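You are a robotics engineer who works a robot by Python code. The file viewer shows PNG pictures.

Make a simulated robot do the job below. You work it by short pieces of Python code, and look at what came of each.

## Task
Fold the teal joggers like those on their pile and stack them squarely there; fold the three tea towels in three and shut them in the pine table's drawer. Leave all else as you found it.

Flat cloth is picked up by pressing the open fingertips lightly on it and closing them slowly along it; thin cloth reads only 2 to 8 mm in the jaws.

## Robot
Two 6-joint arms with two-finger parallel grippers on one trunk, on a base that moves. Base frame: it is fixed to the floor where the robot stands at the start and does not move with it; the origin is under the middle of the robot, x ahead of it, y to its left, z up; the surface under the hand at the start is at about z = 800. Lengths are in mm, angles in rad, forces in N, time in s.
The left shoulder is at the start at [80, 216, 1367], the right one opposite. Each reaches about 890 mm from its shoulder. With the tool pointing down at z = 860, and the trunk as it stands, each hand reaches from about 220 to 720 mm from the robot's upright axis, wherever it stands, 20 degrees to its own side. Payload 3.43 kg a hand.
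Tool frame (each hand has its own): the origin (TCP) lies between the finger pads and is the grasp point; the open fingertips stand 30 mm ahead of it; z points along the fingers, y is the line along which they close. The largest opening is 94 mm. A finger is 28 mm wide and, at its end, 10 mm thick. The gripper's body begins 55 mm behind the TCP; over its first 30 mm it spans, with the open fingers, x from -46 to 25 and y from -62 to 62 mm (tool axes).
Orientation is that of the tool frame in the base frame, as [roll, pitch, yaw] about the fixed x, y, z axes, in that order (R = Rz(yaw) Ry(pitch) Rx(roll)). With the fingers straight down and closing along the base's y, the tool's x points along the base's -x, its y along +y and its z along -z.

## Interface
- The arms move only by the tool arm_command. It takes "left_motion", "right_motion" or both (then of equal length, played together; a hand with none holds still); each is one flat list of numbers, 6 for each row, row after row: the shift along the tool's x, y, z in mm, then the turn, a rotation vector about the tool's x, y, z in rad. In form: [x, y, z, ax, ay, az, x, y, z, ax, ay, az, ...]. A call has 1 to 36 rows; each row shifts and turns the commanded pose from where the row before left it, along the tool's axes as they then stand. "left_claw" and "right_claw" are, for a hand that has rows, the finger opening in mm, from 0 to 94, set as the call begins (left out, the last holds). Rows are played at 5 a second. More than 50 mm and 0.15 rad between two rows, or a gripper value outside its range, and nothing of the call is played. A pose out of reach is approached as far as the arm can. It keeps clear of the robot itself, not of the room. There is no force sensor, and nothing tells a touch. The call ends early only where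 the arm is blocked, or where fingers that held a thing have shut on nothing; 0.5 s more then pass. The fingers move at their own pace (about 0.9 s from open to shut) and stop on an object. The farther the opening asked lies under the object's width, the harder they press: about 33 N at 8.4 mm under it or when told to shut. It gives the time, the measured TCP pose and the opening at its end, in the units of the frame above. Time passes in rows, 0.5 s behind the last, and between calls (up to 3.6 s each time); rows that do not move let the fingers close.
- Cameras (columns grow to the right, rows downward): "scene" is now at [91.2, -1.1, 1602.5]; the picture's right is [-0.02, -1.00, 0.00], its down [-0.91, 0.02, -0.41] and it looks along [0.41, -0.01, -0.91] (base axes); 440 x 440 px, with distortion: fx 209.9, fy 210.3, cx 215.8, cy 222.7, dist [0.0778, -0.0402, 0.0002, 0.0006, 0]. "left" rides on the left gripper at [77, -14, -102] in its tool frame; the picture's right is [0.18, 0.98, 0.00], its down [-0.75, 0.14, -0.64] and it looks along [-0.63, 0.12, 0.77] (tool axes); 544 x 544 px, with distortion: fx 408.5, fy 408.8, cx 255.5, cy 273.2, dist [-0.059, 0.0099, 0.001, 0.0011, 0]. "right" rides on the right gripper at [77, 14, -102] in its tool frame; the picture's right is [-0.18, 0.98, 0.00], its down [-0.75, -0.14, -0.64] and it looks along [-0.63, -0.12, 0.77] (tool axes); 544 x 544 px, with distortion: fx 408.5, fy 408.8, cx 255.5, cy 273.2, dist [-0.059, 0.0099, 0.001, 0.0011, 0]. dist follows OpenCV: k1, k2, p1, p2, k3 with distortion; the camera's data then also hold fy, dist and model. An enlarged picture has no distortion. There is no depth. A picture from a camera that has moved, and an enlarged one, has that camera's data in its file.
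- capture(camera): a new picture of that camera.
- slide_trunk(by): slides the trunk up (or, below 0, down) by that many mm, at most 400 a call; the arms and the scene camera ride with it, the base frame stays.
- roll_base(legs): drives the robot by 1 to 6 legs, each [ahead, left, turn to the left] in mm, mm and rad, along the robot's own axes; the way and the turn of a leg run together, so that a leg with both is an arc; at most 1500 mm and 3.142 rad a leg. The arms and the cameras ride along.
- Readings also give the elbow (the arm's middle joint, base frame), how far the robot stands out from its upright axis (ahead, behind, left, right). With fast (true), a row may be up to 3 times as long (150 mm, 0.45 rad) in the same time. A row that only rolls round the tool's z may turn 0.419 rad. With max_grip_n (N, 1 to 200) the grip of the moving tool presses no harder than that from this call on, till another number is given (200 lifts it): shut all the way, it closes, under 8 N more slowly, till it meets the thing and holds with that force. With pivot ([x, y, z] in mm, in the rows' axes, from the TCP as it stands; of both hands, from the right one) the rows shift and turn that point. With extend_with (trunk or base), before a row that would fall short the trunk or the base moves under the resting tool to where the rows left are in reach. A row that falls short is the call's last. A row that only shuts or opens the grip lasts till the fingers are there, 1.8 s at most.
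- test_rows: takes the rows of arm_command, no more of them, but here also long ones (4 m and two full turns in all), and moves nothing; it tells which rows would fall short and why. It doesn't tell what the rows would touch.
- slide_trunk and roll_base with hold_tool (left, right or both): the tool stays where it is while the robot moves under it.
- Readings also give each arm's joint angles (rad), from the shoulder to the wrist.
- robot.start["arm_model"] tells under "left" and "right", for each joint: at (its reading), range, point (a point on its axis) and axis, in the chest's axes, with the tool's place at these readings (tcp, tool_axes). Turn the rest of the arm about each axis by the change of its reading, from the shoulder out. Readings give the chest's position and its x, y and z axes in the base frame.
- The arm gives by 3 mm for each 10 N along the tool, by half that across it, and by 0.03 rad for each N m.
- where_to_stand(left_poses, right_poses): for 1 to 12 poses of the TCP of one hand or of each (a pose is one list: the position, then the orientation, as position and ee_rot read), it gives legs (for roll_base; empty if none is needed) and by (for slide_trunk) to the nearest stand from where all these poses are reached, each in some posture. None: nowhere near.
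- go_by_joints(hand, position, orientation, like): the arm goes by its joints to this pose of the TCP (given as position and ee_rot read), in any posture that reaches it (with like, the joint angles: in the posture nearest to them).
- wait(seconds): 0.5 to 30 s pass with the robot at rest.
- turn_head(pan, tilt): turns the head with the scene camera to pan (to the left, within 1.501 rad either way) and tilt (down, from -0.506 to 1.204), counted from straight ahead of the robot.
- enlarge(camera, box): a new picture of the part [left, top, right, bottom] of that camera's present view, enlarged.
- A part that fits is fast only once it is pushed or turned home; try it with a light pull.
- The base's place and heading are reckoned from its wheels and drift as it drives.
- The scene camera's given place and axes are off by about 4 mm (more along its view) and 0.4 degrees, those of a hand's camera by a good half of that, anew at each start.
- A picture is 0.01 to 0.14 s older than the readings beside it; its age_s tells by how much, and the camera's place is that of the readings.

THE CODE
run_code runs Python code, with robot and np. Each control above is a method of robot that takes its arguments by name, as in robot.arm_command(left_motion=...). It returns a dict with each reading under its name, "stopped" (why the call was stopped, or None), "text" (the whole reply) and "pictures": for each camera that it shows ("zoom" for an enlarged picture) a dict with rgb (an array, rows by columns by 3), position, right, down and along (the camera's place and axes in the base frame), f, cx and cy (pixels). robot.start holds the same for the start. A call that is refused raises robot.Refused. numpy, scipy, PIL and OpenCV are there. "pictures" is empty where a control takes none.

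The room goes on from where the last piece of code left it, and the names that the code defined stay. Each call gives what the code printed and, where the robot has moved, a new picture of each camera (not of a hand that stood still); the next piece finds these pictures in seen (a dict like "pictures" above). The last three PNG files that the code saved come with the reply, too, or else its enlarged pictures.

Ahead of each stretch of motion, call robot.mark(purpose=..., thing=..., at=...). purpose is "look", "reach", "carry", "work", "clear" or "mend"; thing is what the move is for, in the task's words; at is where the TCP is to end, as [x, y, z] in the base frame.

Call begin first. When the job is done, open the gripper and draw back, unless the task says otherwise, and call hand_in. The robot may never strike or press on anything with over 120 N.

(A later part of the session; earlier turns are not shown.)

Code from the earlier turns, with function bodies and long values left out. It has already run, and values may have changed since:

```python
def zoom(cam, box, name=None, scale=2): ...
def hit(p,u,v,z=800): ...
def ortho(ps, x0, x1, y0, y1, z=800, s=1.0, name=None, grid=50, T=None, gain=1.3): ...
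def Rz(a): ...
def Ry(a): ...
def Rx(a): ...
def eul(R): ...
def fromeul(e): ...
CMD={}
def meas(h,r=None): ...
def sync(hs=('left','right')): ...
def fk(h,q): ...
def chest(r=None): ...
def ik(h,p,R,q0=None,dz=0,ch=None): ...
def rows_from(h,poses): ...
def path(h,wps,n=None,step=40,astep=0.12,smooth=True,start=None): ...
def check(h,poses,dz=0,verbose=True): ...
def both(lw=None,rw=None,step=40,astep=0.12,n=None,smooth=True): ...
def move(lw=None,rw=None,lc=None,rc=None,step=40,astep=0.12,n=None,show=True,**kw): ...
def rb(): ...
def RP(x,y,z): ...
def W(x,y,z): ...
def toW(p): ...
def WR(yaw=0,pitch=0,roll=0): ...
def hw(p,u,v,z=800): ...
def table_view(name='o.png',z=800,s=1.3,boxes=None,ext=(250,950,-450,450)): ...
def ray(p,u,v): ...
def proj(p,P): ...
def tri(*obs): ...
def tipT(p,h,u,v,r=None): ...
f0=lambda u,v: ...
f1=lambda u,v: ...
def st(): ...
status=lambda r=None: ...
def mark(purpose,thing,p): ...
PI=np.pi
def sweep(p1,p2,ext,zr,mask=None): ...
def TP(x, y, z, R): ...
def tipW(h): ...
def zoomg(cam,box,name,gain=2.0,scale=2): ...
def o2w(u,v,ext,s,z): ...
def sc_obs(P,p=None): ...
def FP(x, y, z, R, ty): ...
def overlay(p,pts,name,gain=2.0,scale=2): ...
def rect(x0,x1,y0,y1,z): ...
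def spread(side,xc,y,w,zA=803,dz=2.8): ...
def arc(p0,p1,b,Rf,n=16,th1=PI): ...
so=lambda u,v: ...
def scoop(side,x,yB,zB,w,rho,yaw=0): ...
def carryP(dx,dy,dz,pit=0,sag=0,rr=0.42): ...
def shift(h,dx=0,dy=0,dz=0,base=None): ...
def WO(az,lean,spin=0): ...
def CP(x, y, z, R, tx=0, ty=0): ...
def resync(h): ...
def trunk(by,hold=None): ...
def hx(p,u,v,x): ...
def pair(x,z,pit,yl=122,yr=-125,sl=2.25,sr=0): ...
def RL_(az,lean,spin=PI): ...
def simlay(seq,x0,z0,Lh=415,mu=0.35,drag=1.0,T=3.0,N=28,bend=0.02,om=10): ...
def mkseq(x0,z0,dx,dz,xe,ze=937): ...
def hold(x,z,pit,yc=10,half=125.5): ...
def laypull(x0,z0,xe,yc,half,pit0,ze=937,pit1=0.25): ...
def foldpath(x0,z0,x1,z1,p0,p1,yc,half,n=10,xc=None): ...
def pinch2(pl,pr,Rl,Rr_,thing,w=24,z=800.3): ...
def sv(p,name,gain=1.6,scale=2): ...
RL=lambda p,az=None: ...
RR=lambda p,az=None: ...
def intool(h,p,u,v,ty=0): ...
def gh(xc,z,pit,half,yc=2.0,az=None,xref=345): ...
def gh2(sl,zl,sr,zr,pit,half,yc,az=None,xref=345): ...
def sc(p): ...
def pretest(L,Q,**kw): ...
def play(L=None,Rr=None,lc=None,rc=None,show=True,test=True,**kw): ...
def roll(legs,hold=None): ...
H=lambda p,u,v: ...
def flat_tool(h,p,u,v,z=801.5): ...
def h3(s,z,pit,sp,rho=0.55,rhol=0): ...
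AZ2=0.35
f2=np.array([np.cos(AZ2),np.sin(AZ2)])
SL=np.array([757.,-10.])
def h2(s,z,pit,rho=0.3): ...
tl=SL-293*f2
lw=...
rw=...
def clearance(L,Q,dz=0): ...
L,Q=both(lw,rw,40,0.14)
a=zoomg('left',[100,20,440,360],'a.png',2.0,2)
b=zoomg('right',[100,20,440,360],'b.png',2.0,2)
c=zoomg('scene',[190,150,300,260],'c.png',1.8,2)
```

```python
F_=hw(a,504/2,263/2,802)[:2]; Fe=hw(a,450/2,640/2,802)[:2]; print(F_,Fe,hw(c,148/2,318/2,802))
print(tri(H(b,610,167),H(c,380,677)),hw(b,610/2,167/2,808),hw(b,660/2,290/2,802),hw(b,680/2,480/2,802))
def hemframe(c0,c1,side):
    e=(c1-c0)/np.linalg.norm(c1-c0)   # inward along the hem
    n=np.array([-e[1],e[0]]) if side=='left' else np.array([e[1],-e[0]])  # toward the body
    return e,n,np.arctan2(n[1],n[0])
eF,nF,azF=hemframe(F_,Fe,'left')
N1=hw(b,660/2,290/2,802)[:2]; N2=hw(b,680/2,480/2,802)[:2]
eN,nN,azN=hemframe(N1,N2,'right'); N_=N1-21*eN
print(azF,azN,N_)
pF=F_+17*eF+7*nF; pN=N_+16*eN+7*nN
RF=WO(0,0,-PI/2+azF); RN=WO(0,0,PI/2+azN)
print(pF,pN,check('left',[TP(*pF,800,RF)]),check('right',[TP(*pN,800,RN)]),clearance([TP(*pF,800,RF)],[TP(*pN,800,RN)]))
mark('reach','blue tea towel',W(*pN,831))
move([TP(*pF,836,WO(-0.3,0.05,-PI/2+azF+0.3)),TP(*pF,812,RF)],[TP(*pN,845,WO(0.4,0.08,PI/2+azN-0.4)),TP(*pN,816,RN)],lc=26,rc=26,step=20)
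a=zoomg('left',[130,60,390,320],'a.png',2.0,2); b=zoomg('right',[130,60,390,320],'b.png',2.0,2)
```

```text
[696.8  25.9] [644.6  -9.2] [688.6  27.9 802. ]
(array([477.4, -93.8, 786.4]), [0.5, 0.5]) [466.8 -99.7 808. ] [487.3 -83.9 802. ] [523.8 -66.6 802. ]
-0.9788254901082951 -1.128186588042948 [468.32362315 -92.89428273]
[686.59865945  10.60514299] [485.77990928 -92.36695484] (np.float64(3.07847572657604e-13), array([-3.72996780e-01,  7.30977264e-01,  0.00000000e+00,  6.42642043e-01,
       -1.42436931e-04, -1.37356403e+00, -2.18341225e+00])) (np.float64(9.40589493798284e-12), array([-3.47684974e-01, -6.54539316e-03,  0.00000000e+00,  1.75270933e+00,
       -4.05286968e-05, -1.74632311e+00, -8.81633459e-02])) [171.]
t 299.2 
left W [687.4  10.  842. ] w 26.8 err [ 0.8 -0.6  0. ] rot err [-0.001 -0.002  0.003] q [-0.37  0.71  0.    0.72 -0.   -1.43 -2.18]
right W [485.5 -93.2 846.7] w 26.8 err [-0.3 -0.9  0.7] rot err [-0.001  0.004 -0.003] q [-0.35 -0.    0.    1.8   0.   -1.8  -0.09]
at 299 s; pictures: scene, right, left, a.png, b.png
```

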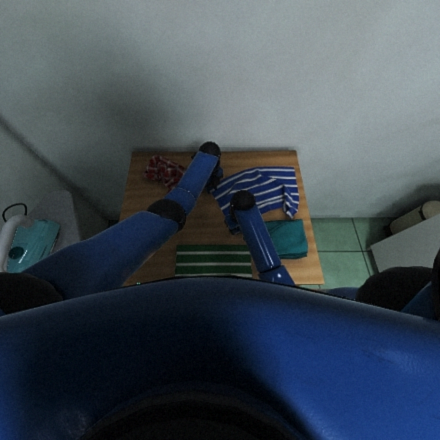

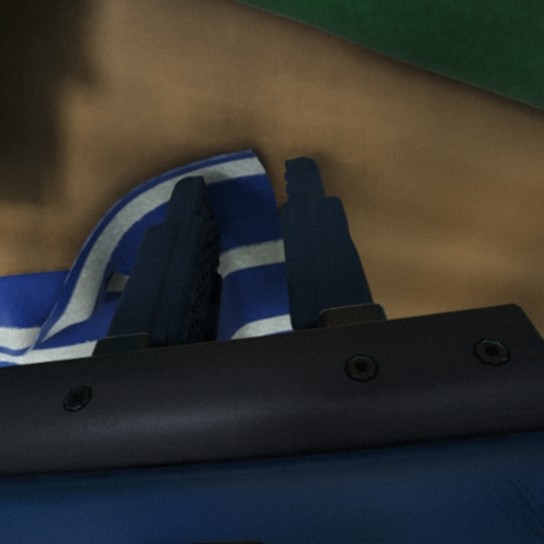

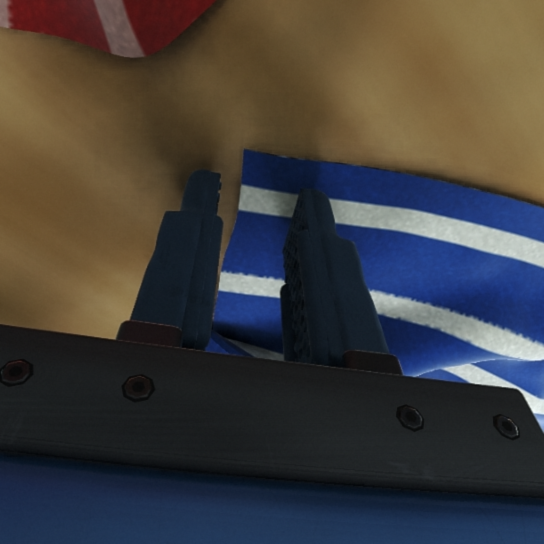

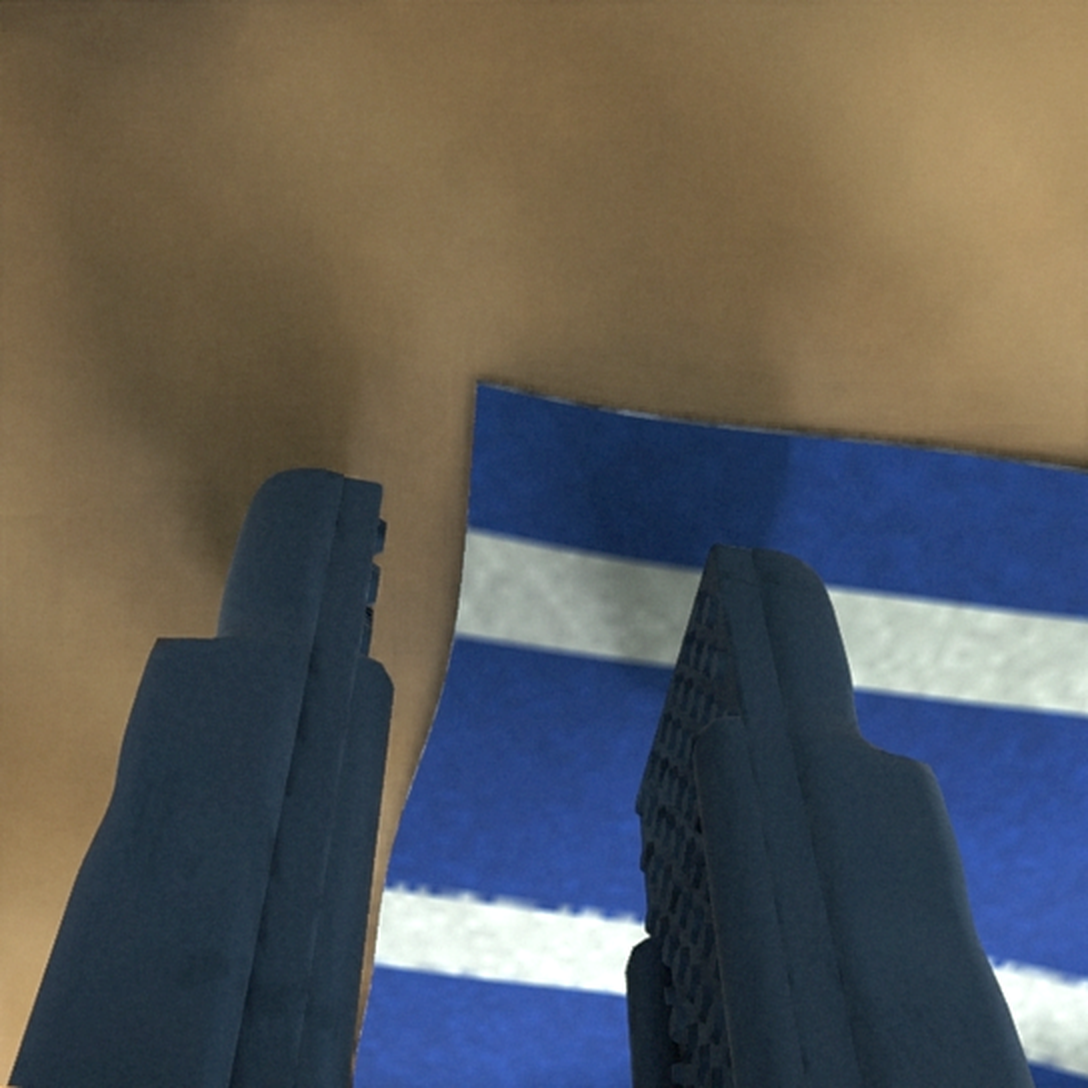

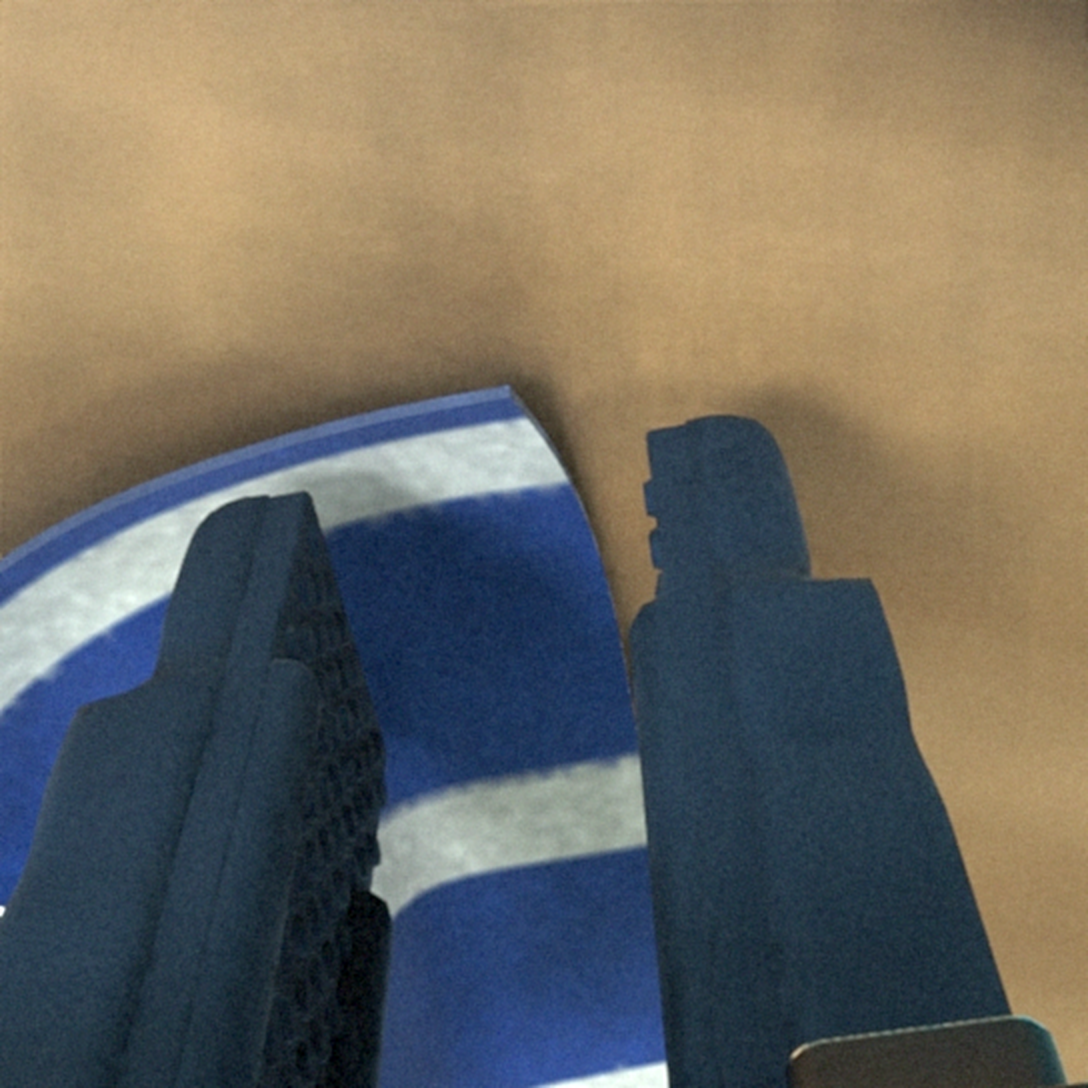

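```python
print(flat_tool('left',a,478,382,802),flat_tool('left',a,440,690,802),flat_tool('right',b,508,386,807),flat_tool('right',b,625,650,802))
move([TP(*pF,805,RF),TP(*pF,800.7,RF)],[TP(*pN,806,RN),TP(*pN,800.3,RN)],step=8)
mark('work','blue tea towel',W(*pN,831))
play([CMD['left']]*2,[CMD['right']]*2,lc=0,rc=0,max_grip_n=20)
a=zoomg('left',[130,60,390,320],'a.png',2.0,2); b=zoomg('right',[130,60,390,320],'b.png',2.0,2)
```

```text
[16.9 -7.8 40. ] [-15.3  -6.2  40. ] [18.5  1.7 39.8] [-13.2   7.7  44.6]
t 300.2 
left W [686.8   9.1 832.2] w 26.8 err [ 0.2 -1.5  1.5] rot err [-0.002 -0.005  0.003] q [-0.38  0.73  0.    0.65  0.   -1.38 -2.18]
right W [485.2 -93.2 831.8] w 26.8 err [-0.6 -0.9  1.5] rot err [-0.001  0.002 -0.003] q [-0.35 -0.01  0.    1.76  0.   -1.75 -0.09]
t 302.0 
left W [687.4   9.4 833.6] w 2.3 err [ 0.8 -1.2  2.9] rot err [-0.004 -0.007  0.003] q [-0.37  0.72  0.    0.66 -0.   -1.38 -2.18]
right W [485.2 -93.3 831.9] w 0.0 err [-0.5 -1.   1.6] rot err [-0.001 -0.005 -0.003] q [-0.35 -0.01  0.    1.76 -0.   -1.75 -0.09]
at 302 s; pictures: scene, right, left, a.png, b.png
```

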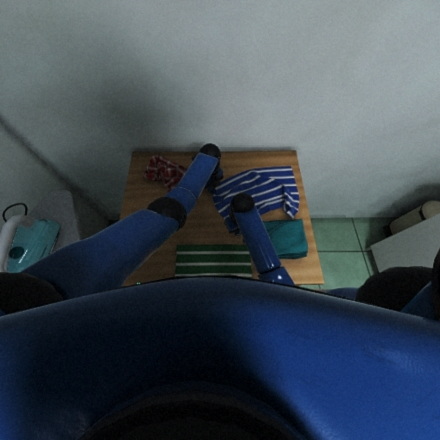

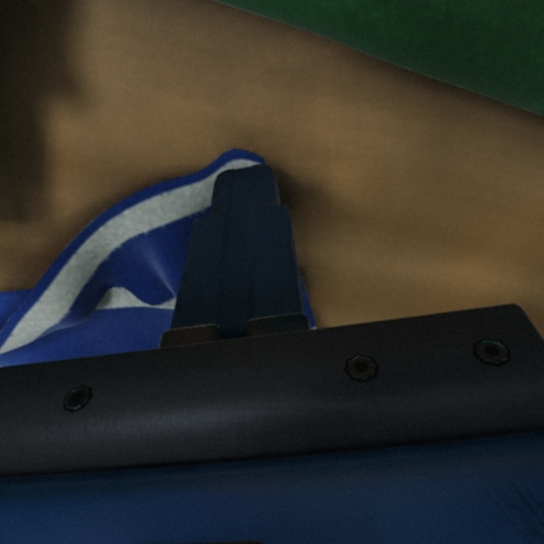

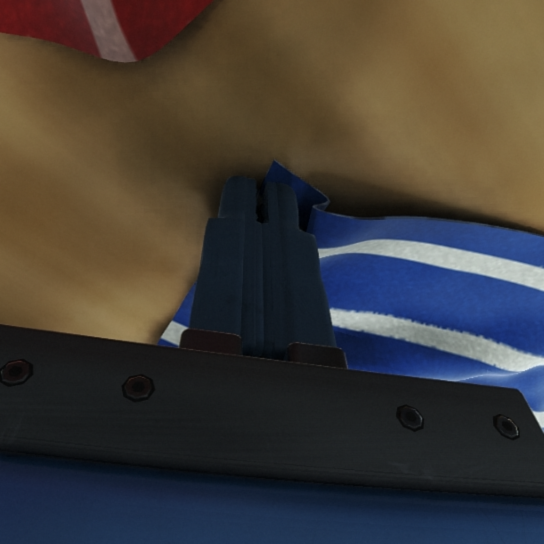

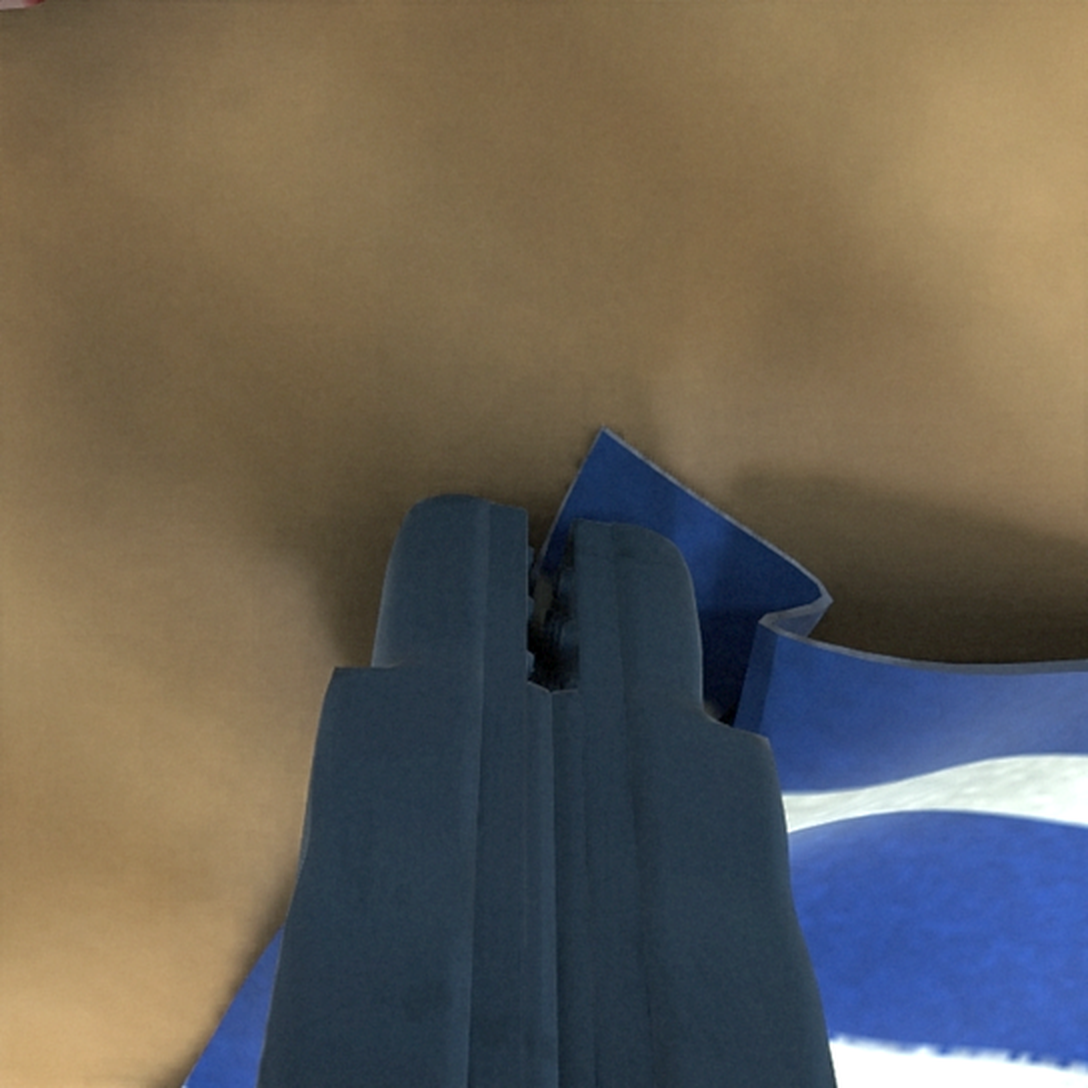

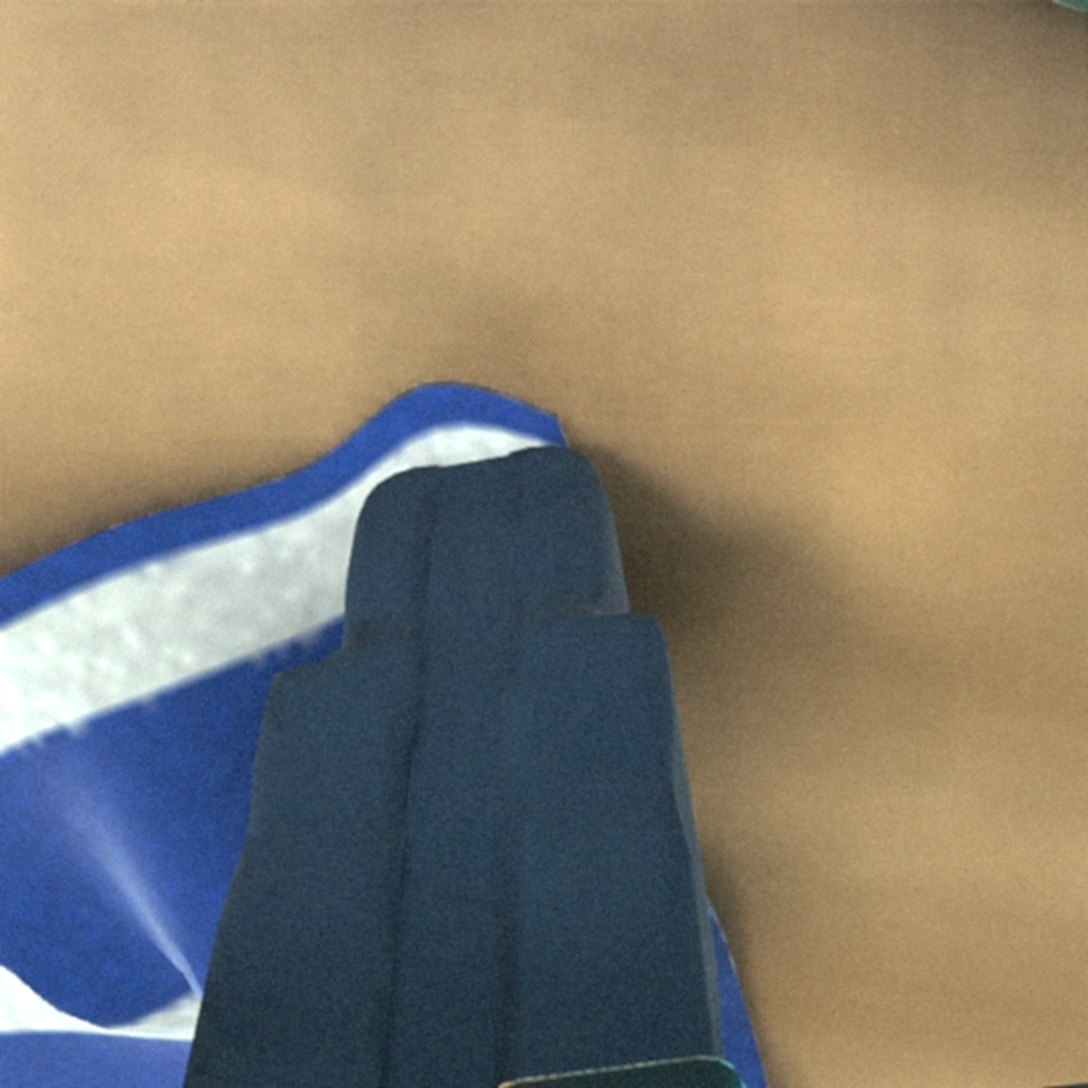

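```python
mark('mend','blue tea towel',W(*pF,842))
pF2=pF-16*nF+6*(-eF)
move([TP(*(pF-5*nF),806,RF),TP(*pF2,805,RF)],[TP(*pN,808,RN),TP(*pN,812,RN)],step=9,show=False)
play([TP(*pF2,808,RF),TP(*pF2,813,RF),TP(*pF2,814,RF)],[CMD['right']]*3,lc=23,rc=23,max_grip_n=200)
a=zoomg('left',[130,60,390,320],'a.png',2.0,2); b=zoomg('right',[130,60,390,320],'b.png',2.0,2)
```

```text
t 303.9 
left W [682.   26.  843.7] w 23.2 err [-0.6 -1.3 -0.3] rot err [-0.002 -0.005  0.003] q [-0.35  0.65  0.    0.83  0.   -1.48 -2.2 ]
right W [485.6 -93.7 842.3] w 23.0 err [-0.1 -1.4  0.3] rot err [ 0.001 -0.003 -0.003] q [-0.35 -0.01  0.    1.79  0.   -1.78 -0.09]
at 304 s; pictures: scene, right, left, a.png, b.png
```

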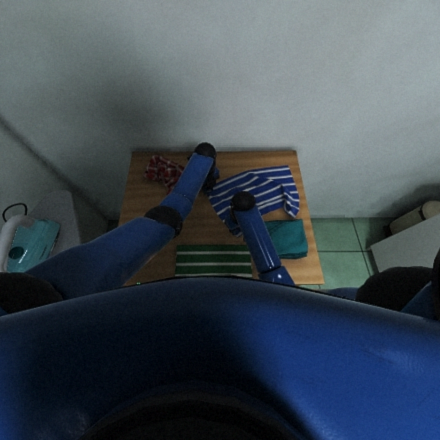

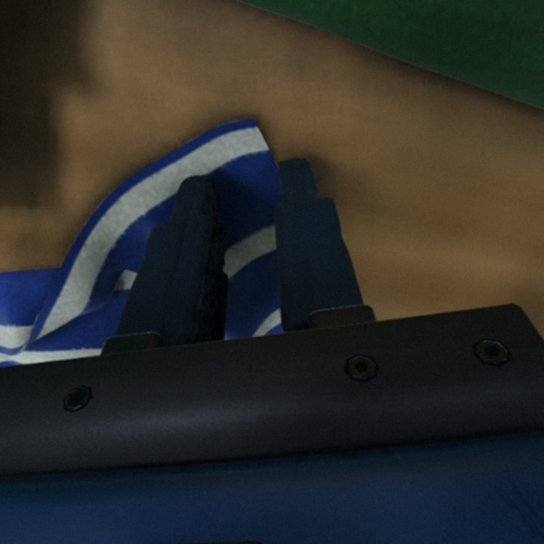

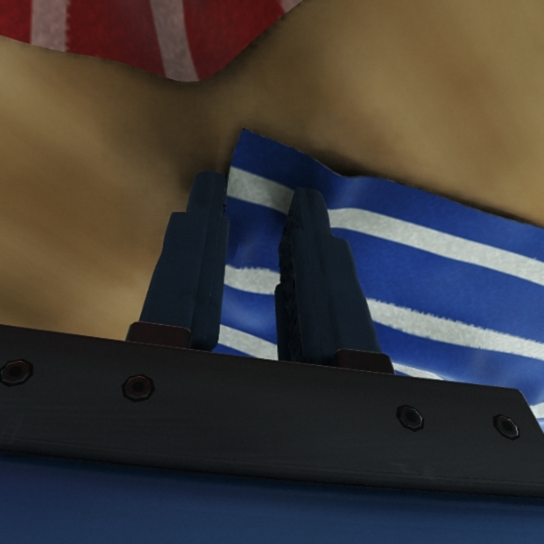

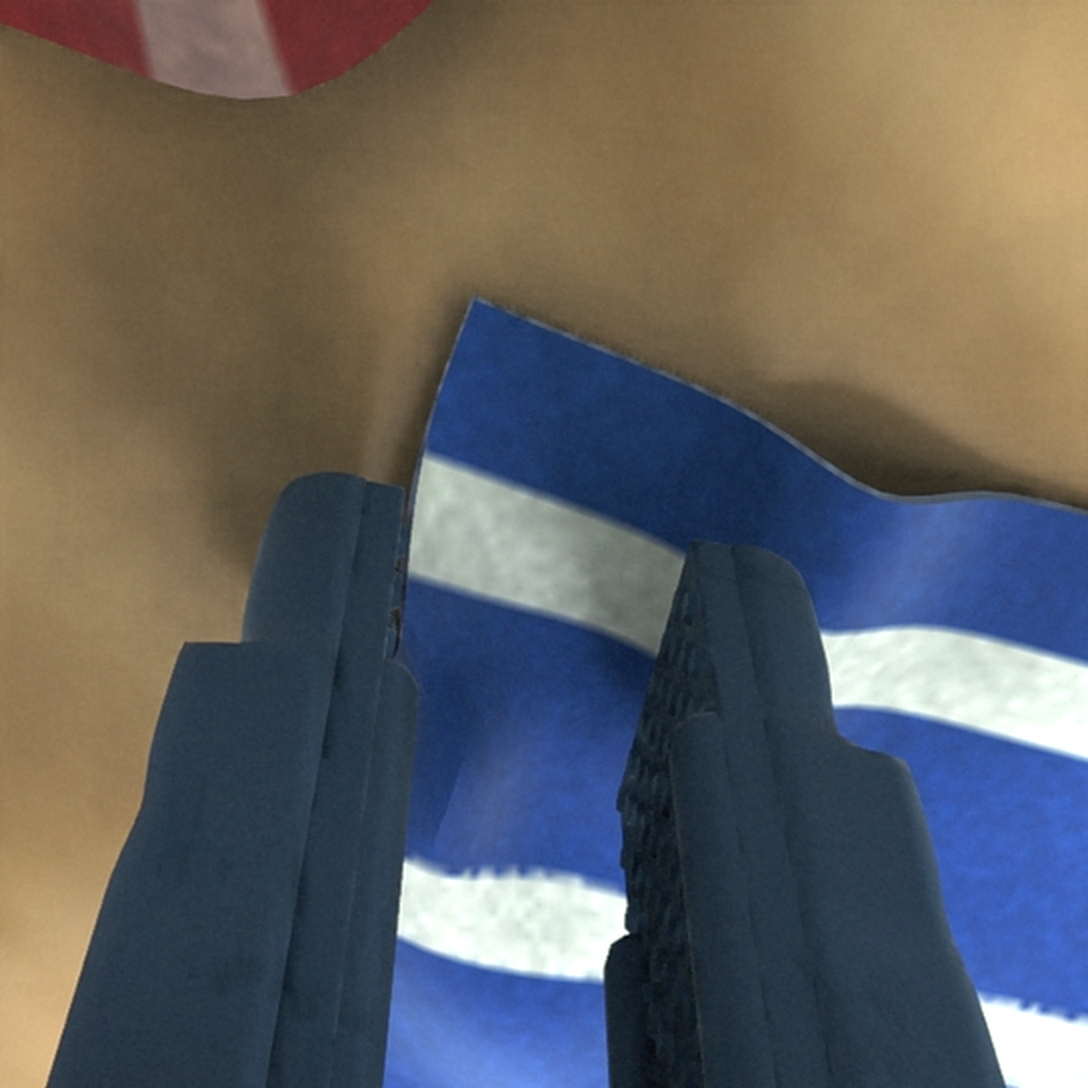

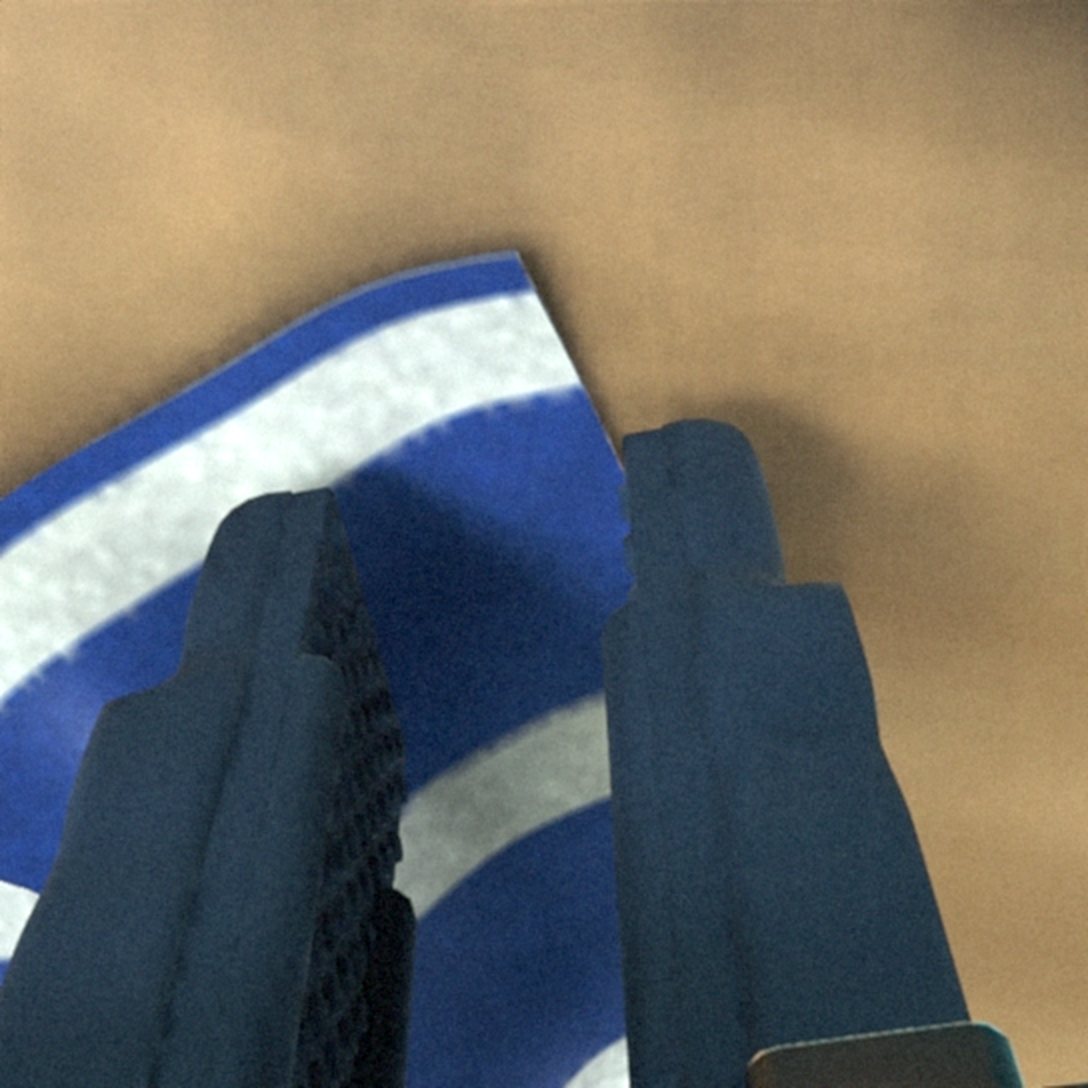

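```python
def aim(side,p,corner,hem,z0=802,z1=802,along=12,inside=4.5):
    c0=hw(p,corner[0]/2,corner[1]/2,z0)[:2]; c1=hw(p,hem[0]/2,hem[1]/2,z1)[:2]
    e,n,az=hemframe(c0,c1,side); pt=c0+along*e+inside*n
    print(side,'corner',c0,'az',round(az,2),'pt',pt.round(1)); return pt,az
pF,azF=aim('left',a,(477,298),(410,530))
pN,azN=aim('right',b,(517,251),(622,460),804,803)
print(hw(a,750/2,410/2,802),hw(b,150/2,412/2,803))
def RP(side,az,pit=0.04): return WO(az,pit,-PI/2 if side=='left' else PI/2)
print(check('left',[TP(*pF,800,RP('left',azF))]))
move([TP(*pF,811,RP('left',azF))],[TP(*pN,811,RP('right',azN))],step=8,astep=0.06)
a=zoomg('left',[130,60,390,320],'a.png',2.0,2); b=zoomg('right',[130,60,390,320],'b.png',2.0,2)
```

```text
left corner [696.7  46.4] az -1.09 pt [688.2  36.8]
right corner [ 456.4 -102.3] az -0.86 pt [468.4 -97.8]
[706.6  22.  802. ] [ 478.7 -130.2  803. ]
(np.float64(1.430138183551734e-13), array([-0.3169819 ,  0.65395633,  0.        ,  0.78396472,  0.02822502,
       -1.40947451, -2.35047326]))
t 305.5 
left W [688.2  36.6 841.1] w 23.2 err [ 0.6 -1.3  0.1] rot err [ 0.004 -0.001  0.007] q [-0.32  0.64  0.    0.84  0.02 -1.46 -2.34]
right W [467.1 -97.6 841.7] w 23.0 err [-0.5 -0.7  0.7] rot err [ 0.002  0.004 -0.003] q [-0.38 -0.06  0.    1.85 -0.04 -1.78 -0.34]
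at 306 s; pictures: scene, right, left, a.png, b.png
```

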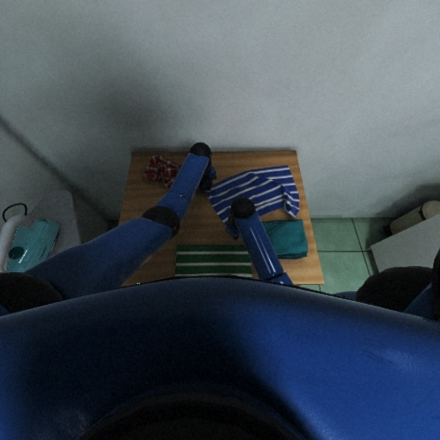

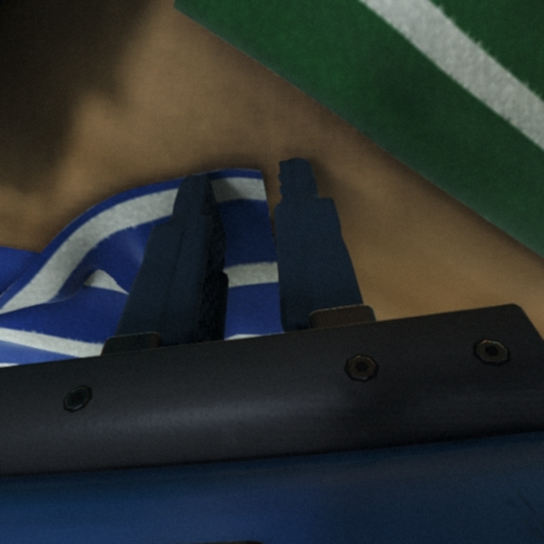

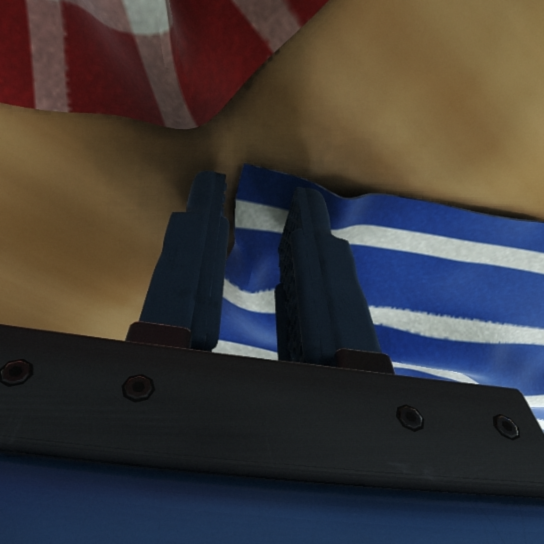

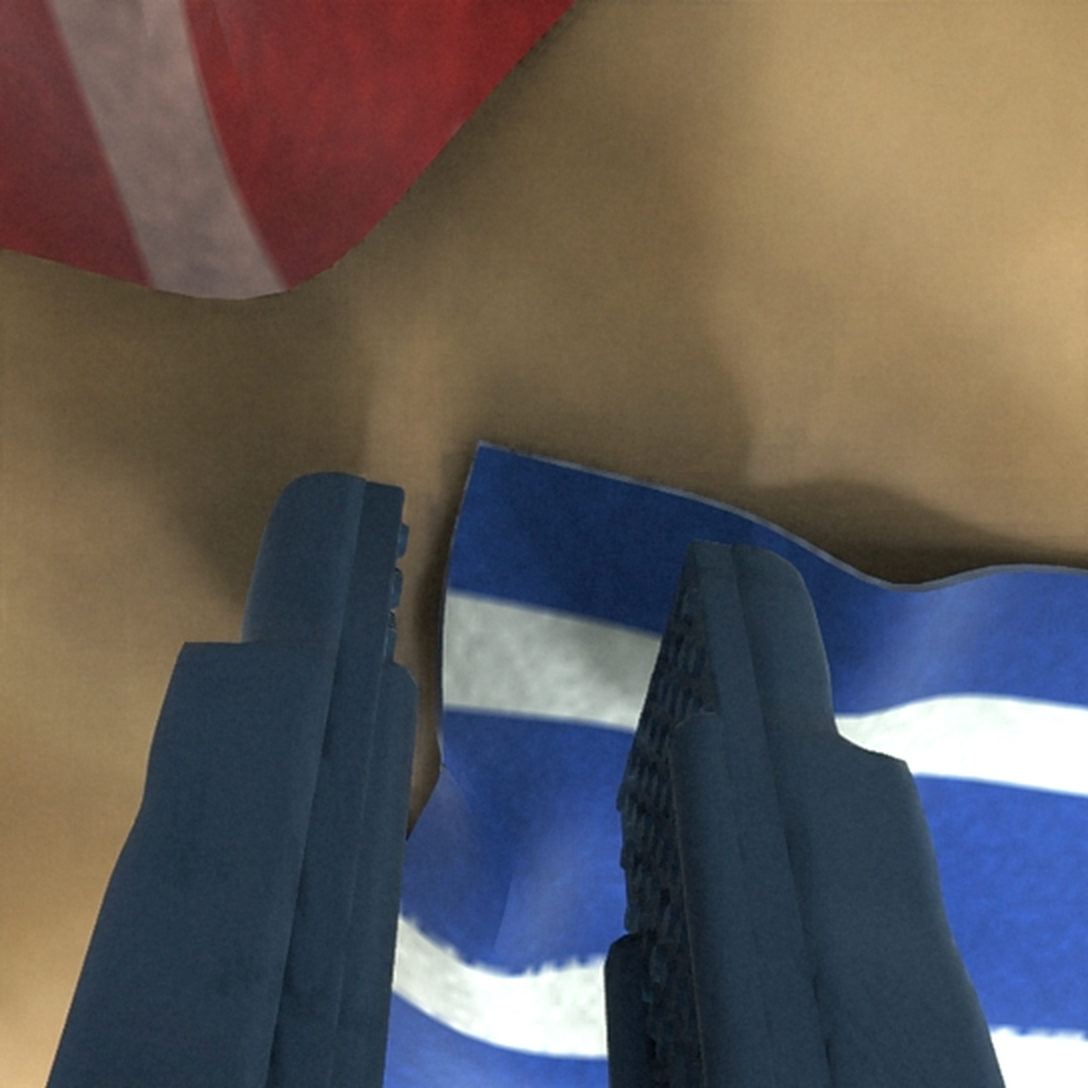

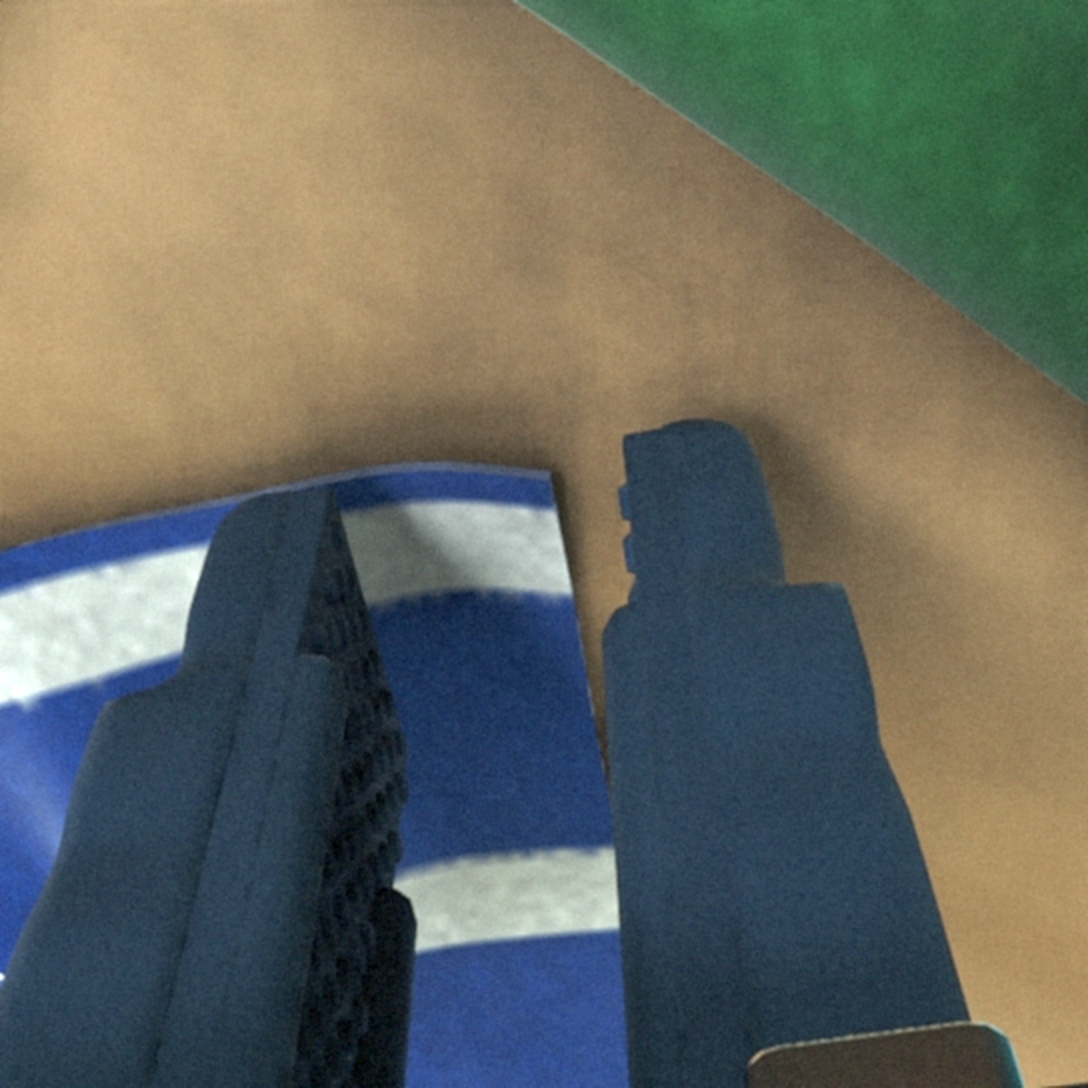

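```python
print(flat_tool('left',a,480,441,802),flat_tool('left',a,440,765,806),flat_tool('right',b,551,472,803))
def gopinch(pl,azl,pr,azr,zl=800.2,zr=799.9,pit=0.04,n=16):
    L_=[TP(*pl,zl+5,RP('left',azl,pit)),TP(*pl,zl,RP('left',azl,pit))] if pl is not None else None
    Q_=[TP(*pr,zr+5,RP('right',azr,pit)),TP(*pr,zr,RP('right',azr,pit))] if pr is not None else None
    move(L_,Q_,step=7)
    play([CMD['left']]*2 if L_ else None,[CMD['right']]*2 if Q_ else None,lc=0,rc=0,max_grip_n=n)
gopinch(pF,azF,pN,azN)
a=zoomg('left',[130,60,390,320],'a.png',2.0,2); b=zoomg('right',[130,60,390,320],'b.png',2.0,2)
```

```text
[11.9 -6.7 38.9] [-20.8  -5.   34.9] [10.4  4.2 38.6]
t 306.4 
left W [687.7  36.5 831.6] w 23.2 err [ 0.1 -1.4  1.4] rot err [ 0.002 -0.004  0.007] q [-0.32  0.65  0.    0.79  0.02 -1.41 -2.34]
right W [467.2 -97.7 831.4] w 23.0 err [-0.5 -0.8  1.5] rot err [ 0.     0.002 -0.005] q [-0.37 -0.06  0.    1.82 -0.04 -1.74 -0.34]
t 311.8 
left W [688.   36.6 832. ] w 2.0 err [ 0.4 -1.3  1.8] rot err [-0.001 -0.002  0.002] q [-0.32  0.65  0.    0.79  0.03 -1.41 -2.35]
right W [466.7 -97.6 831.7] w 0.0 err [-0.9 -0.7  1.8] rot err [-0.001 -0.005 -0.003] q [-0.38 -0.07  0.    1.82 -0.04 -1.74 -0.34]
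at 312 s; pictures: scene, right, left, a.png, b.png
```

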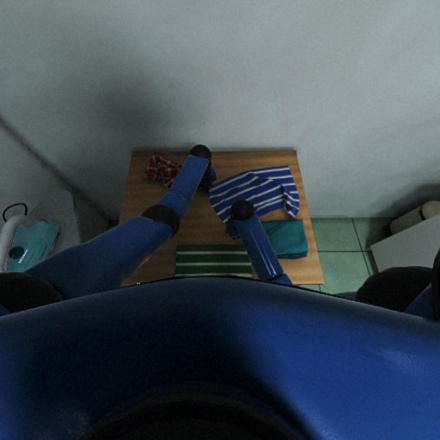

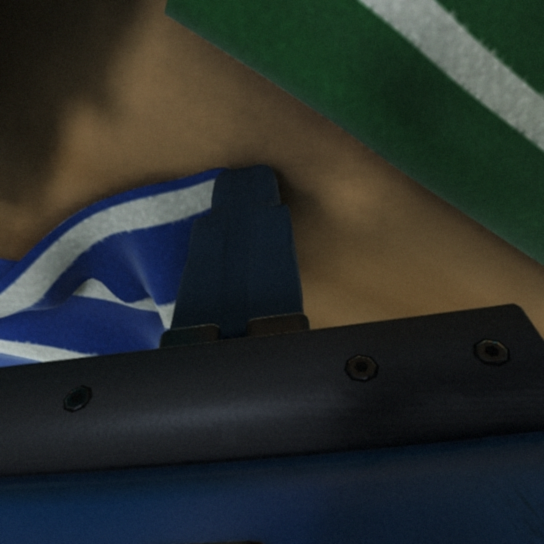

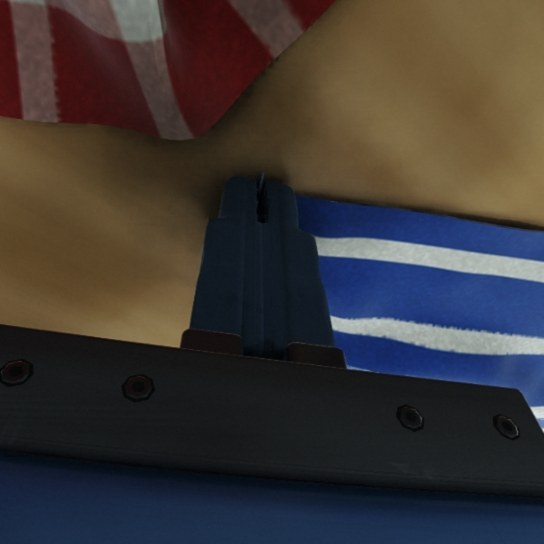

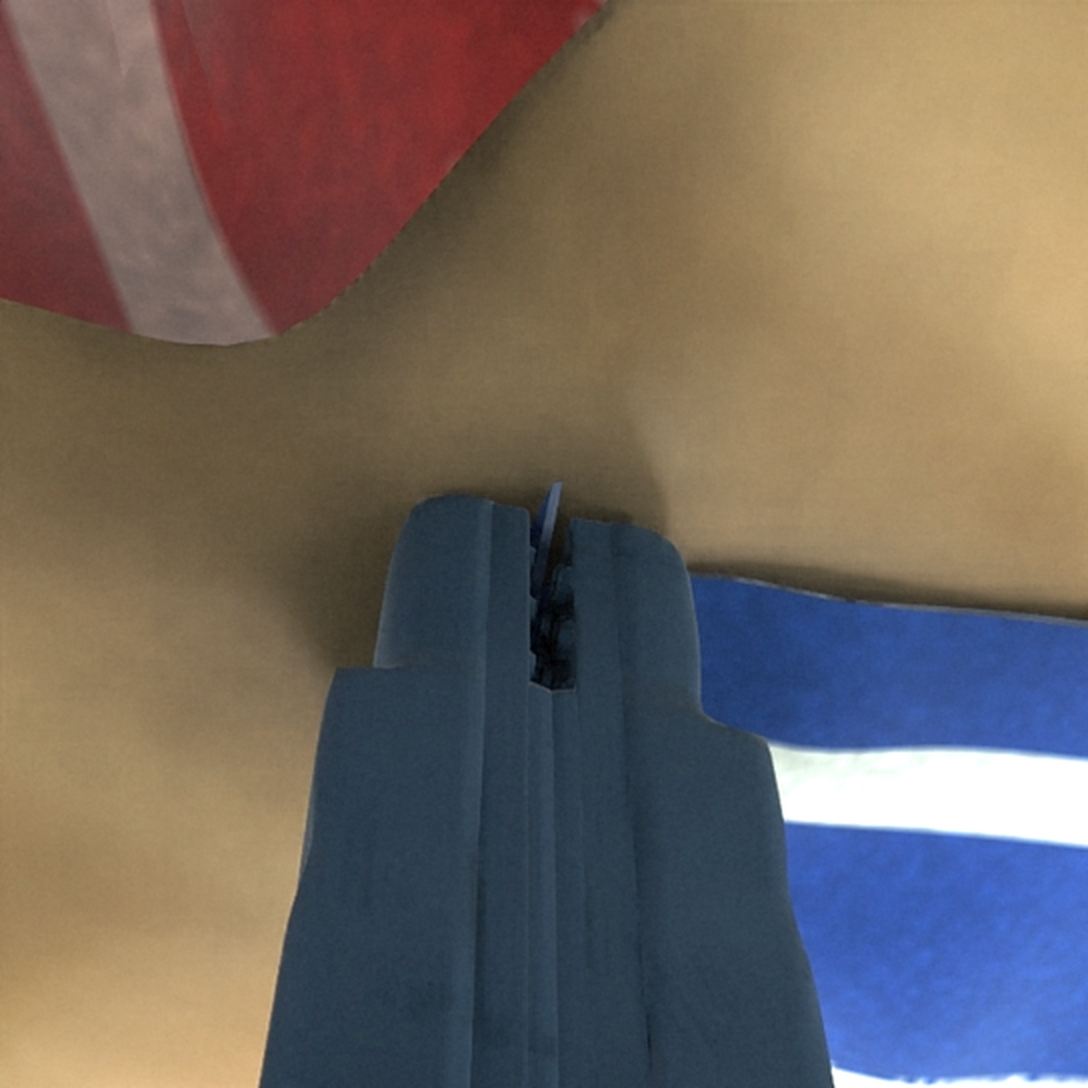

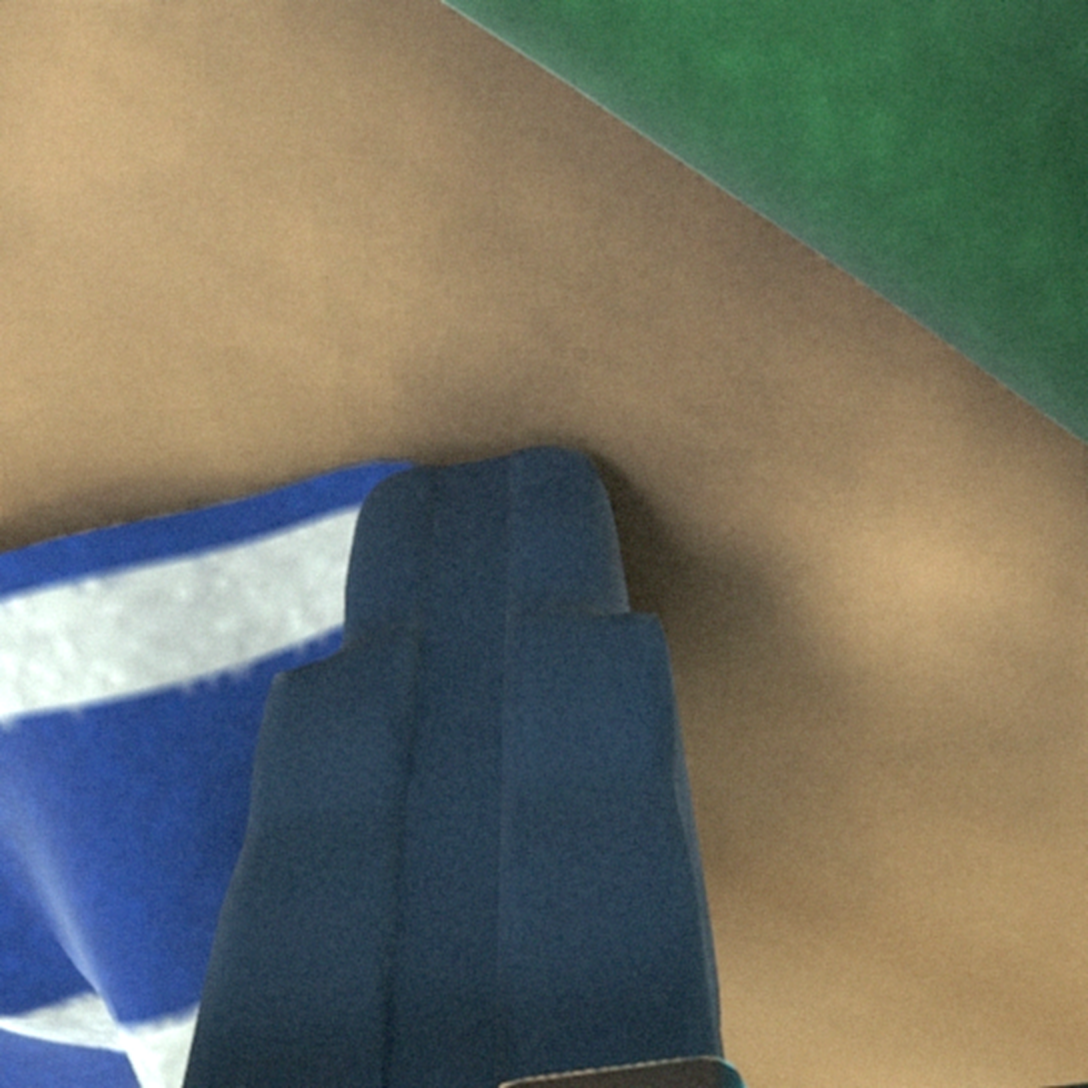

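```python
RNp=RP('right',azN,0.12); nN=np.array([np.cos(azN),np.sin(azN)])
mark('mend','blue tea towel',W(*pN,842))
play(None,[TP(*pN,806,RP('right',azN)),TP(*(pN-2*nN),812,RP('right',azN,0.08))],show=False)
play(None,[TP(*(pN-6*nN),813,RNp)]*2,rc=30,max_grip_n=200)
b=zoomg('right',[130,60,390,320],'b.png',2.0,2)
c=zoomg('scene',[210,205,260,255],'c.png',1.8,2)
```

```text
t 314.2 
left W [688.   36.6 832. ] w 2.0 err [ 0.4 -1.3  1.8] rot err [-0.001 -0.002  0.002] q [-0.32  0.65  0.    0.79  0.03 -1.41 -2.35]
right W [462.4 -91.4 843.7] w 30.1 err [ 0.3 -0.8  0.9] rot err [ 0.    -0.002 -0.003] q [-0.44 -0.08  0.    1.87 -0.12 -1.76 -0.28]
at 314 s; pictures: scene, right, b.png, c.png
```

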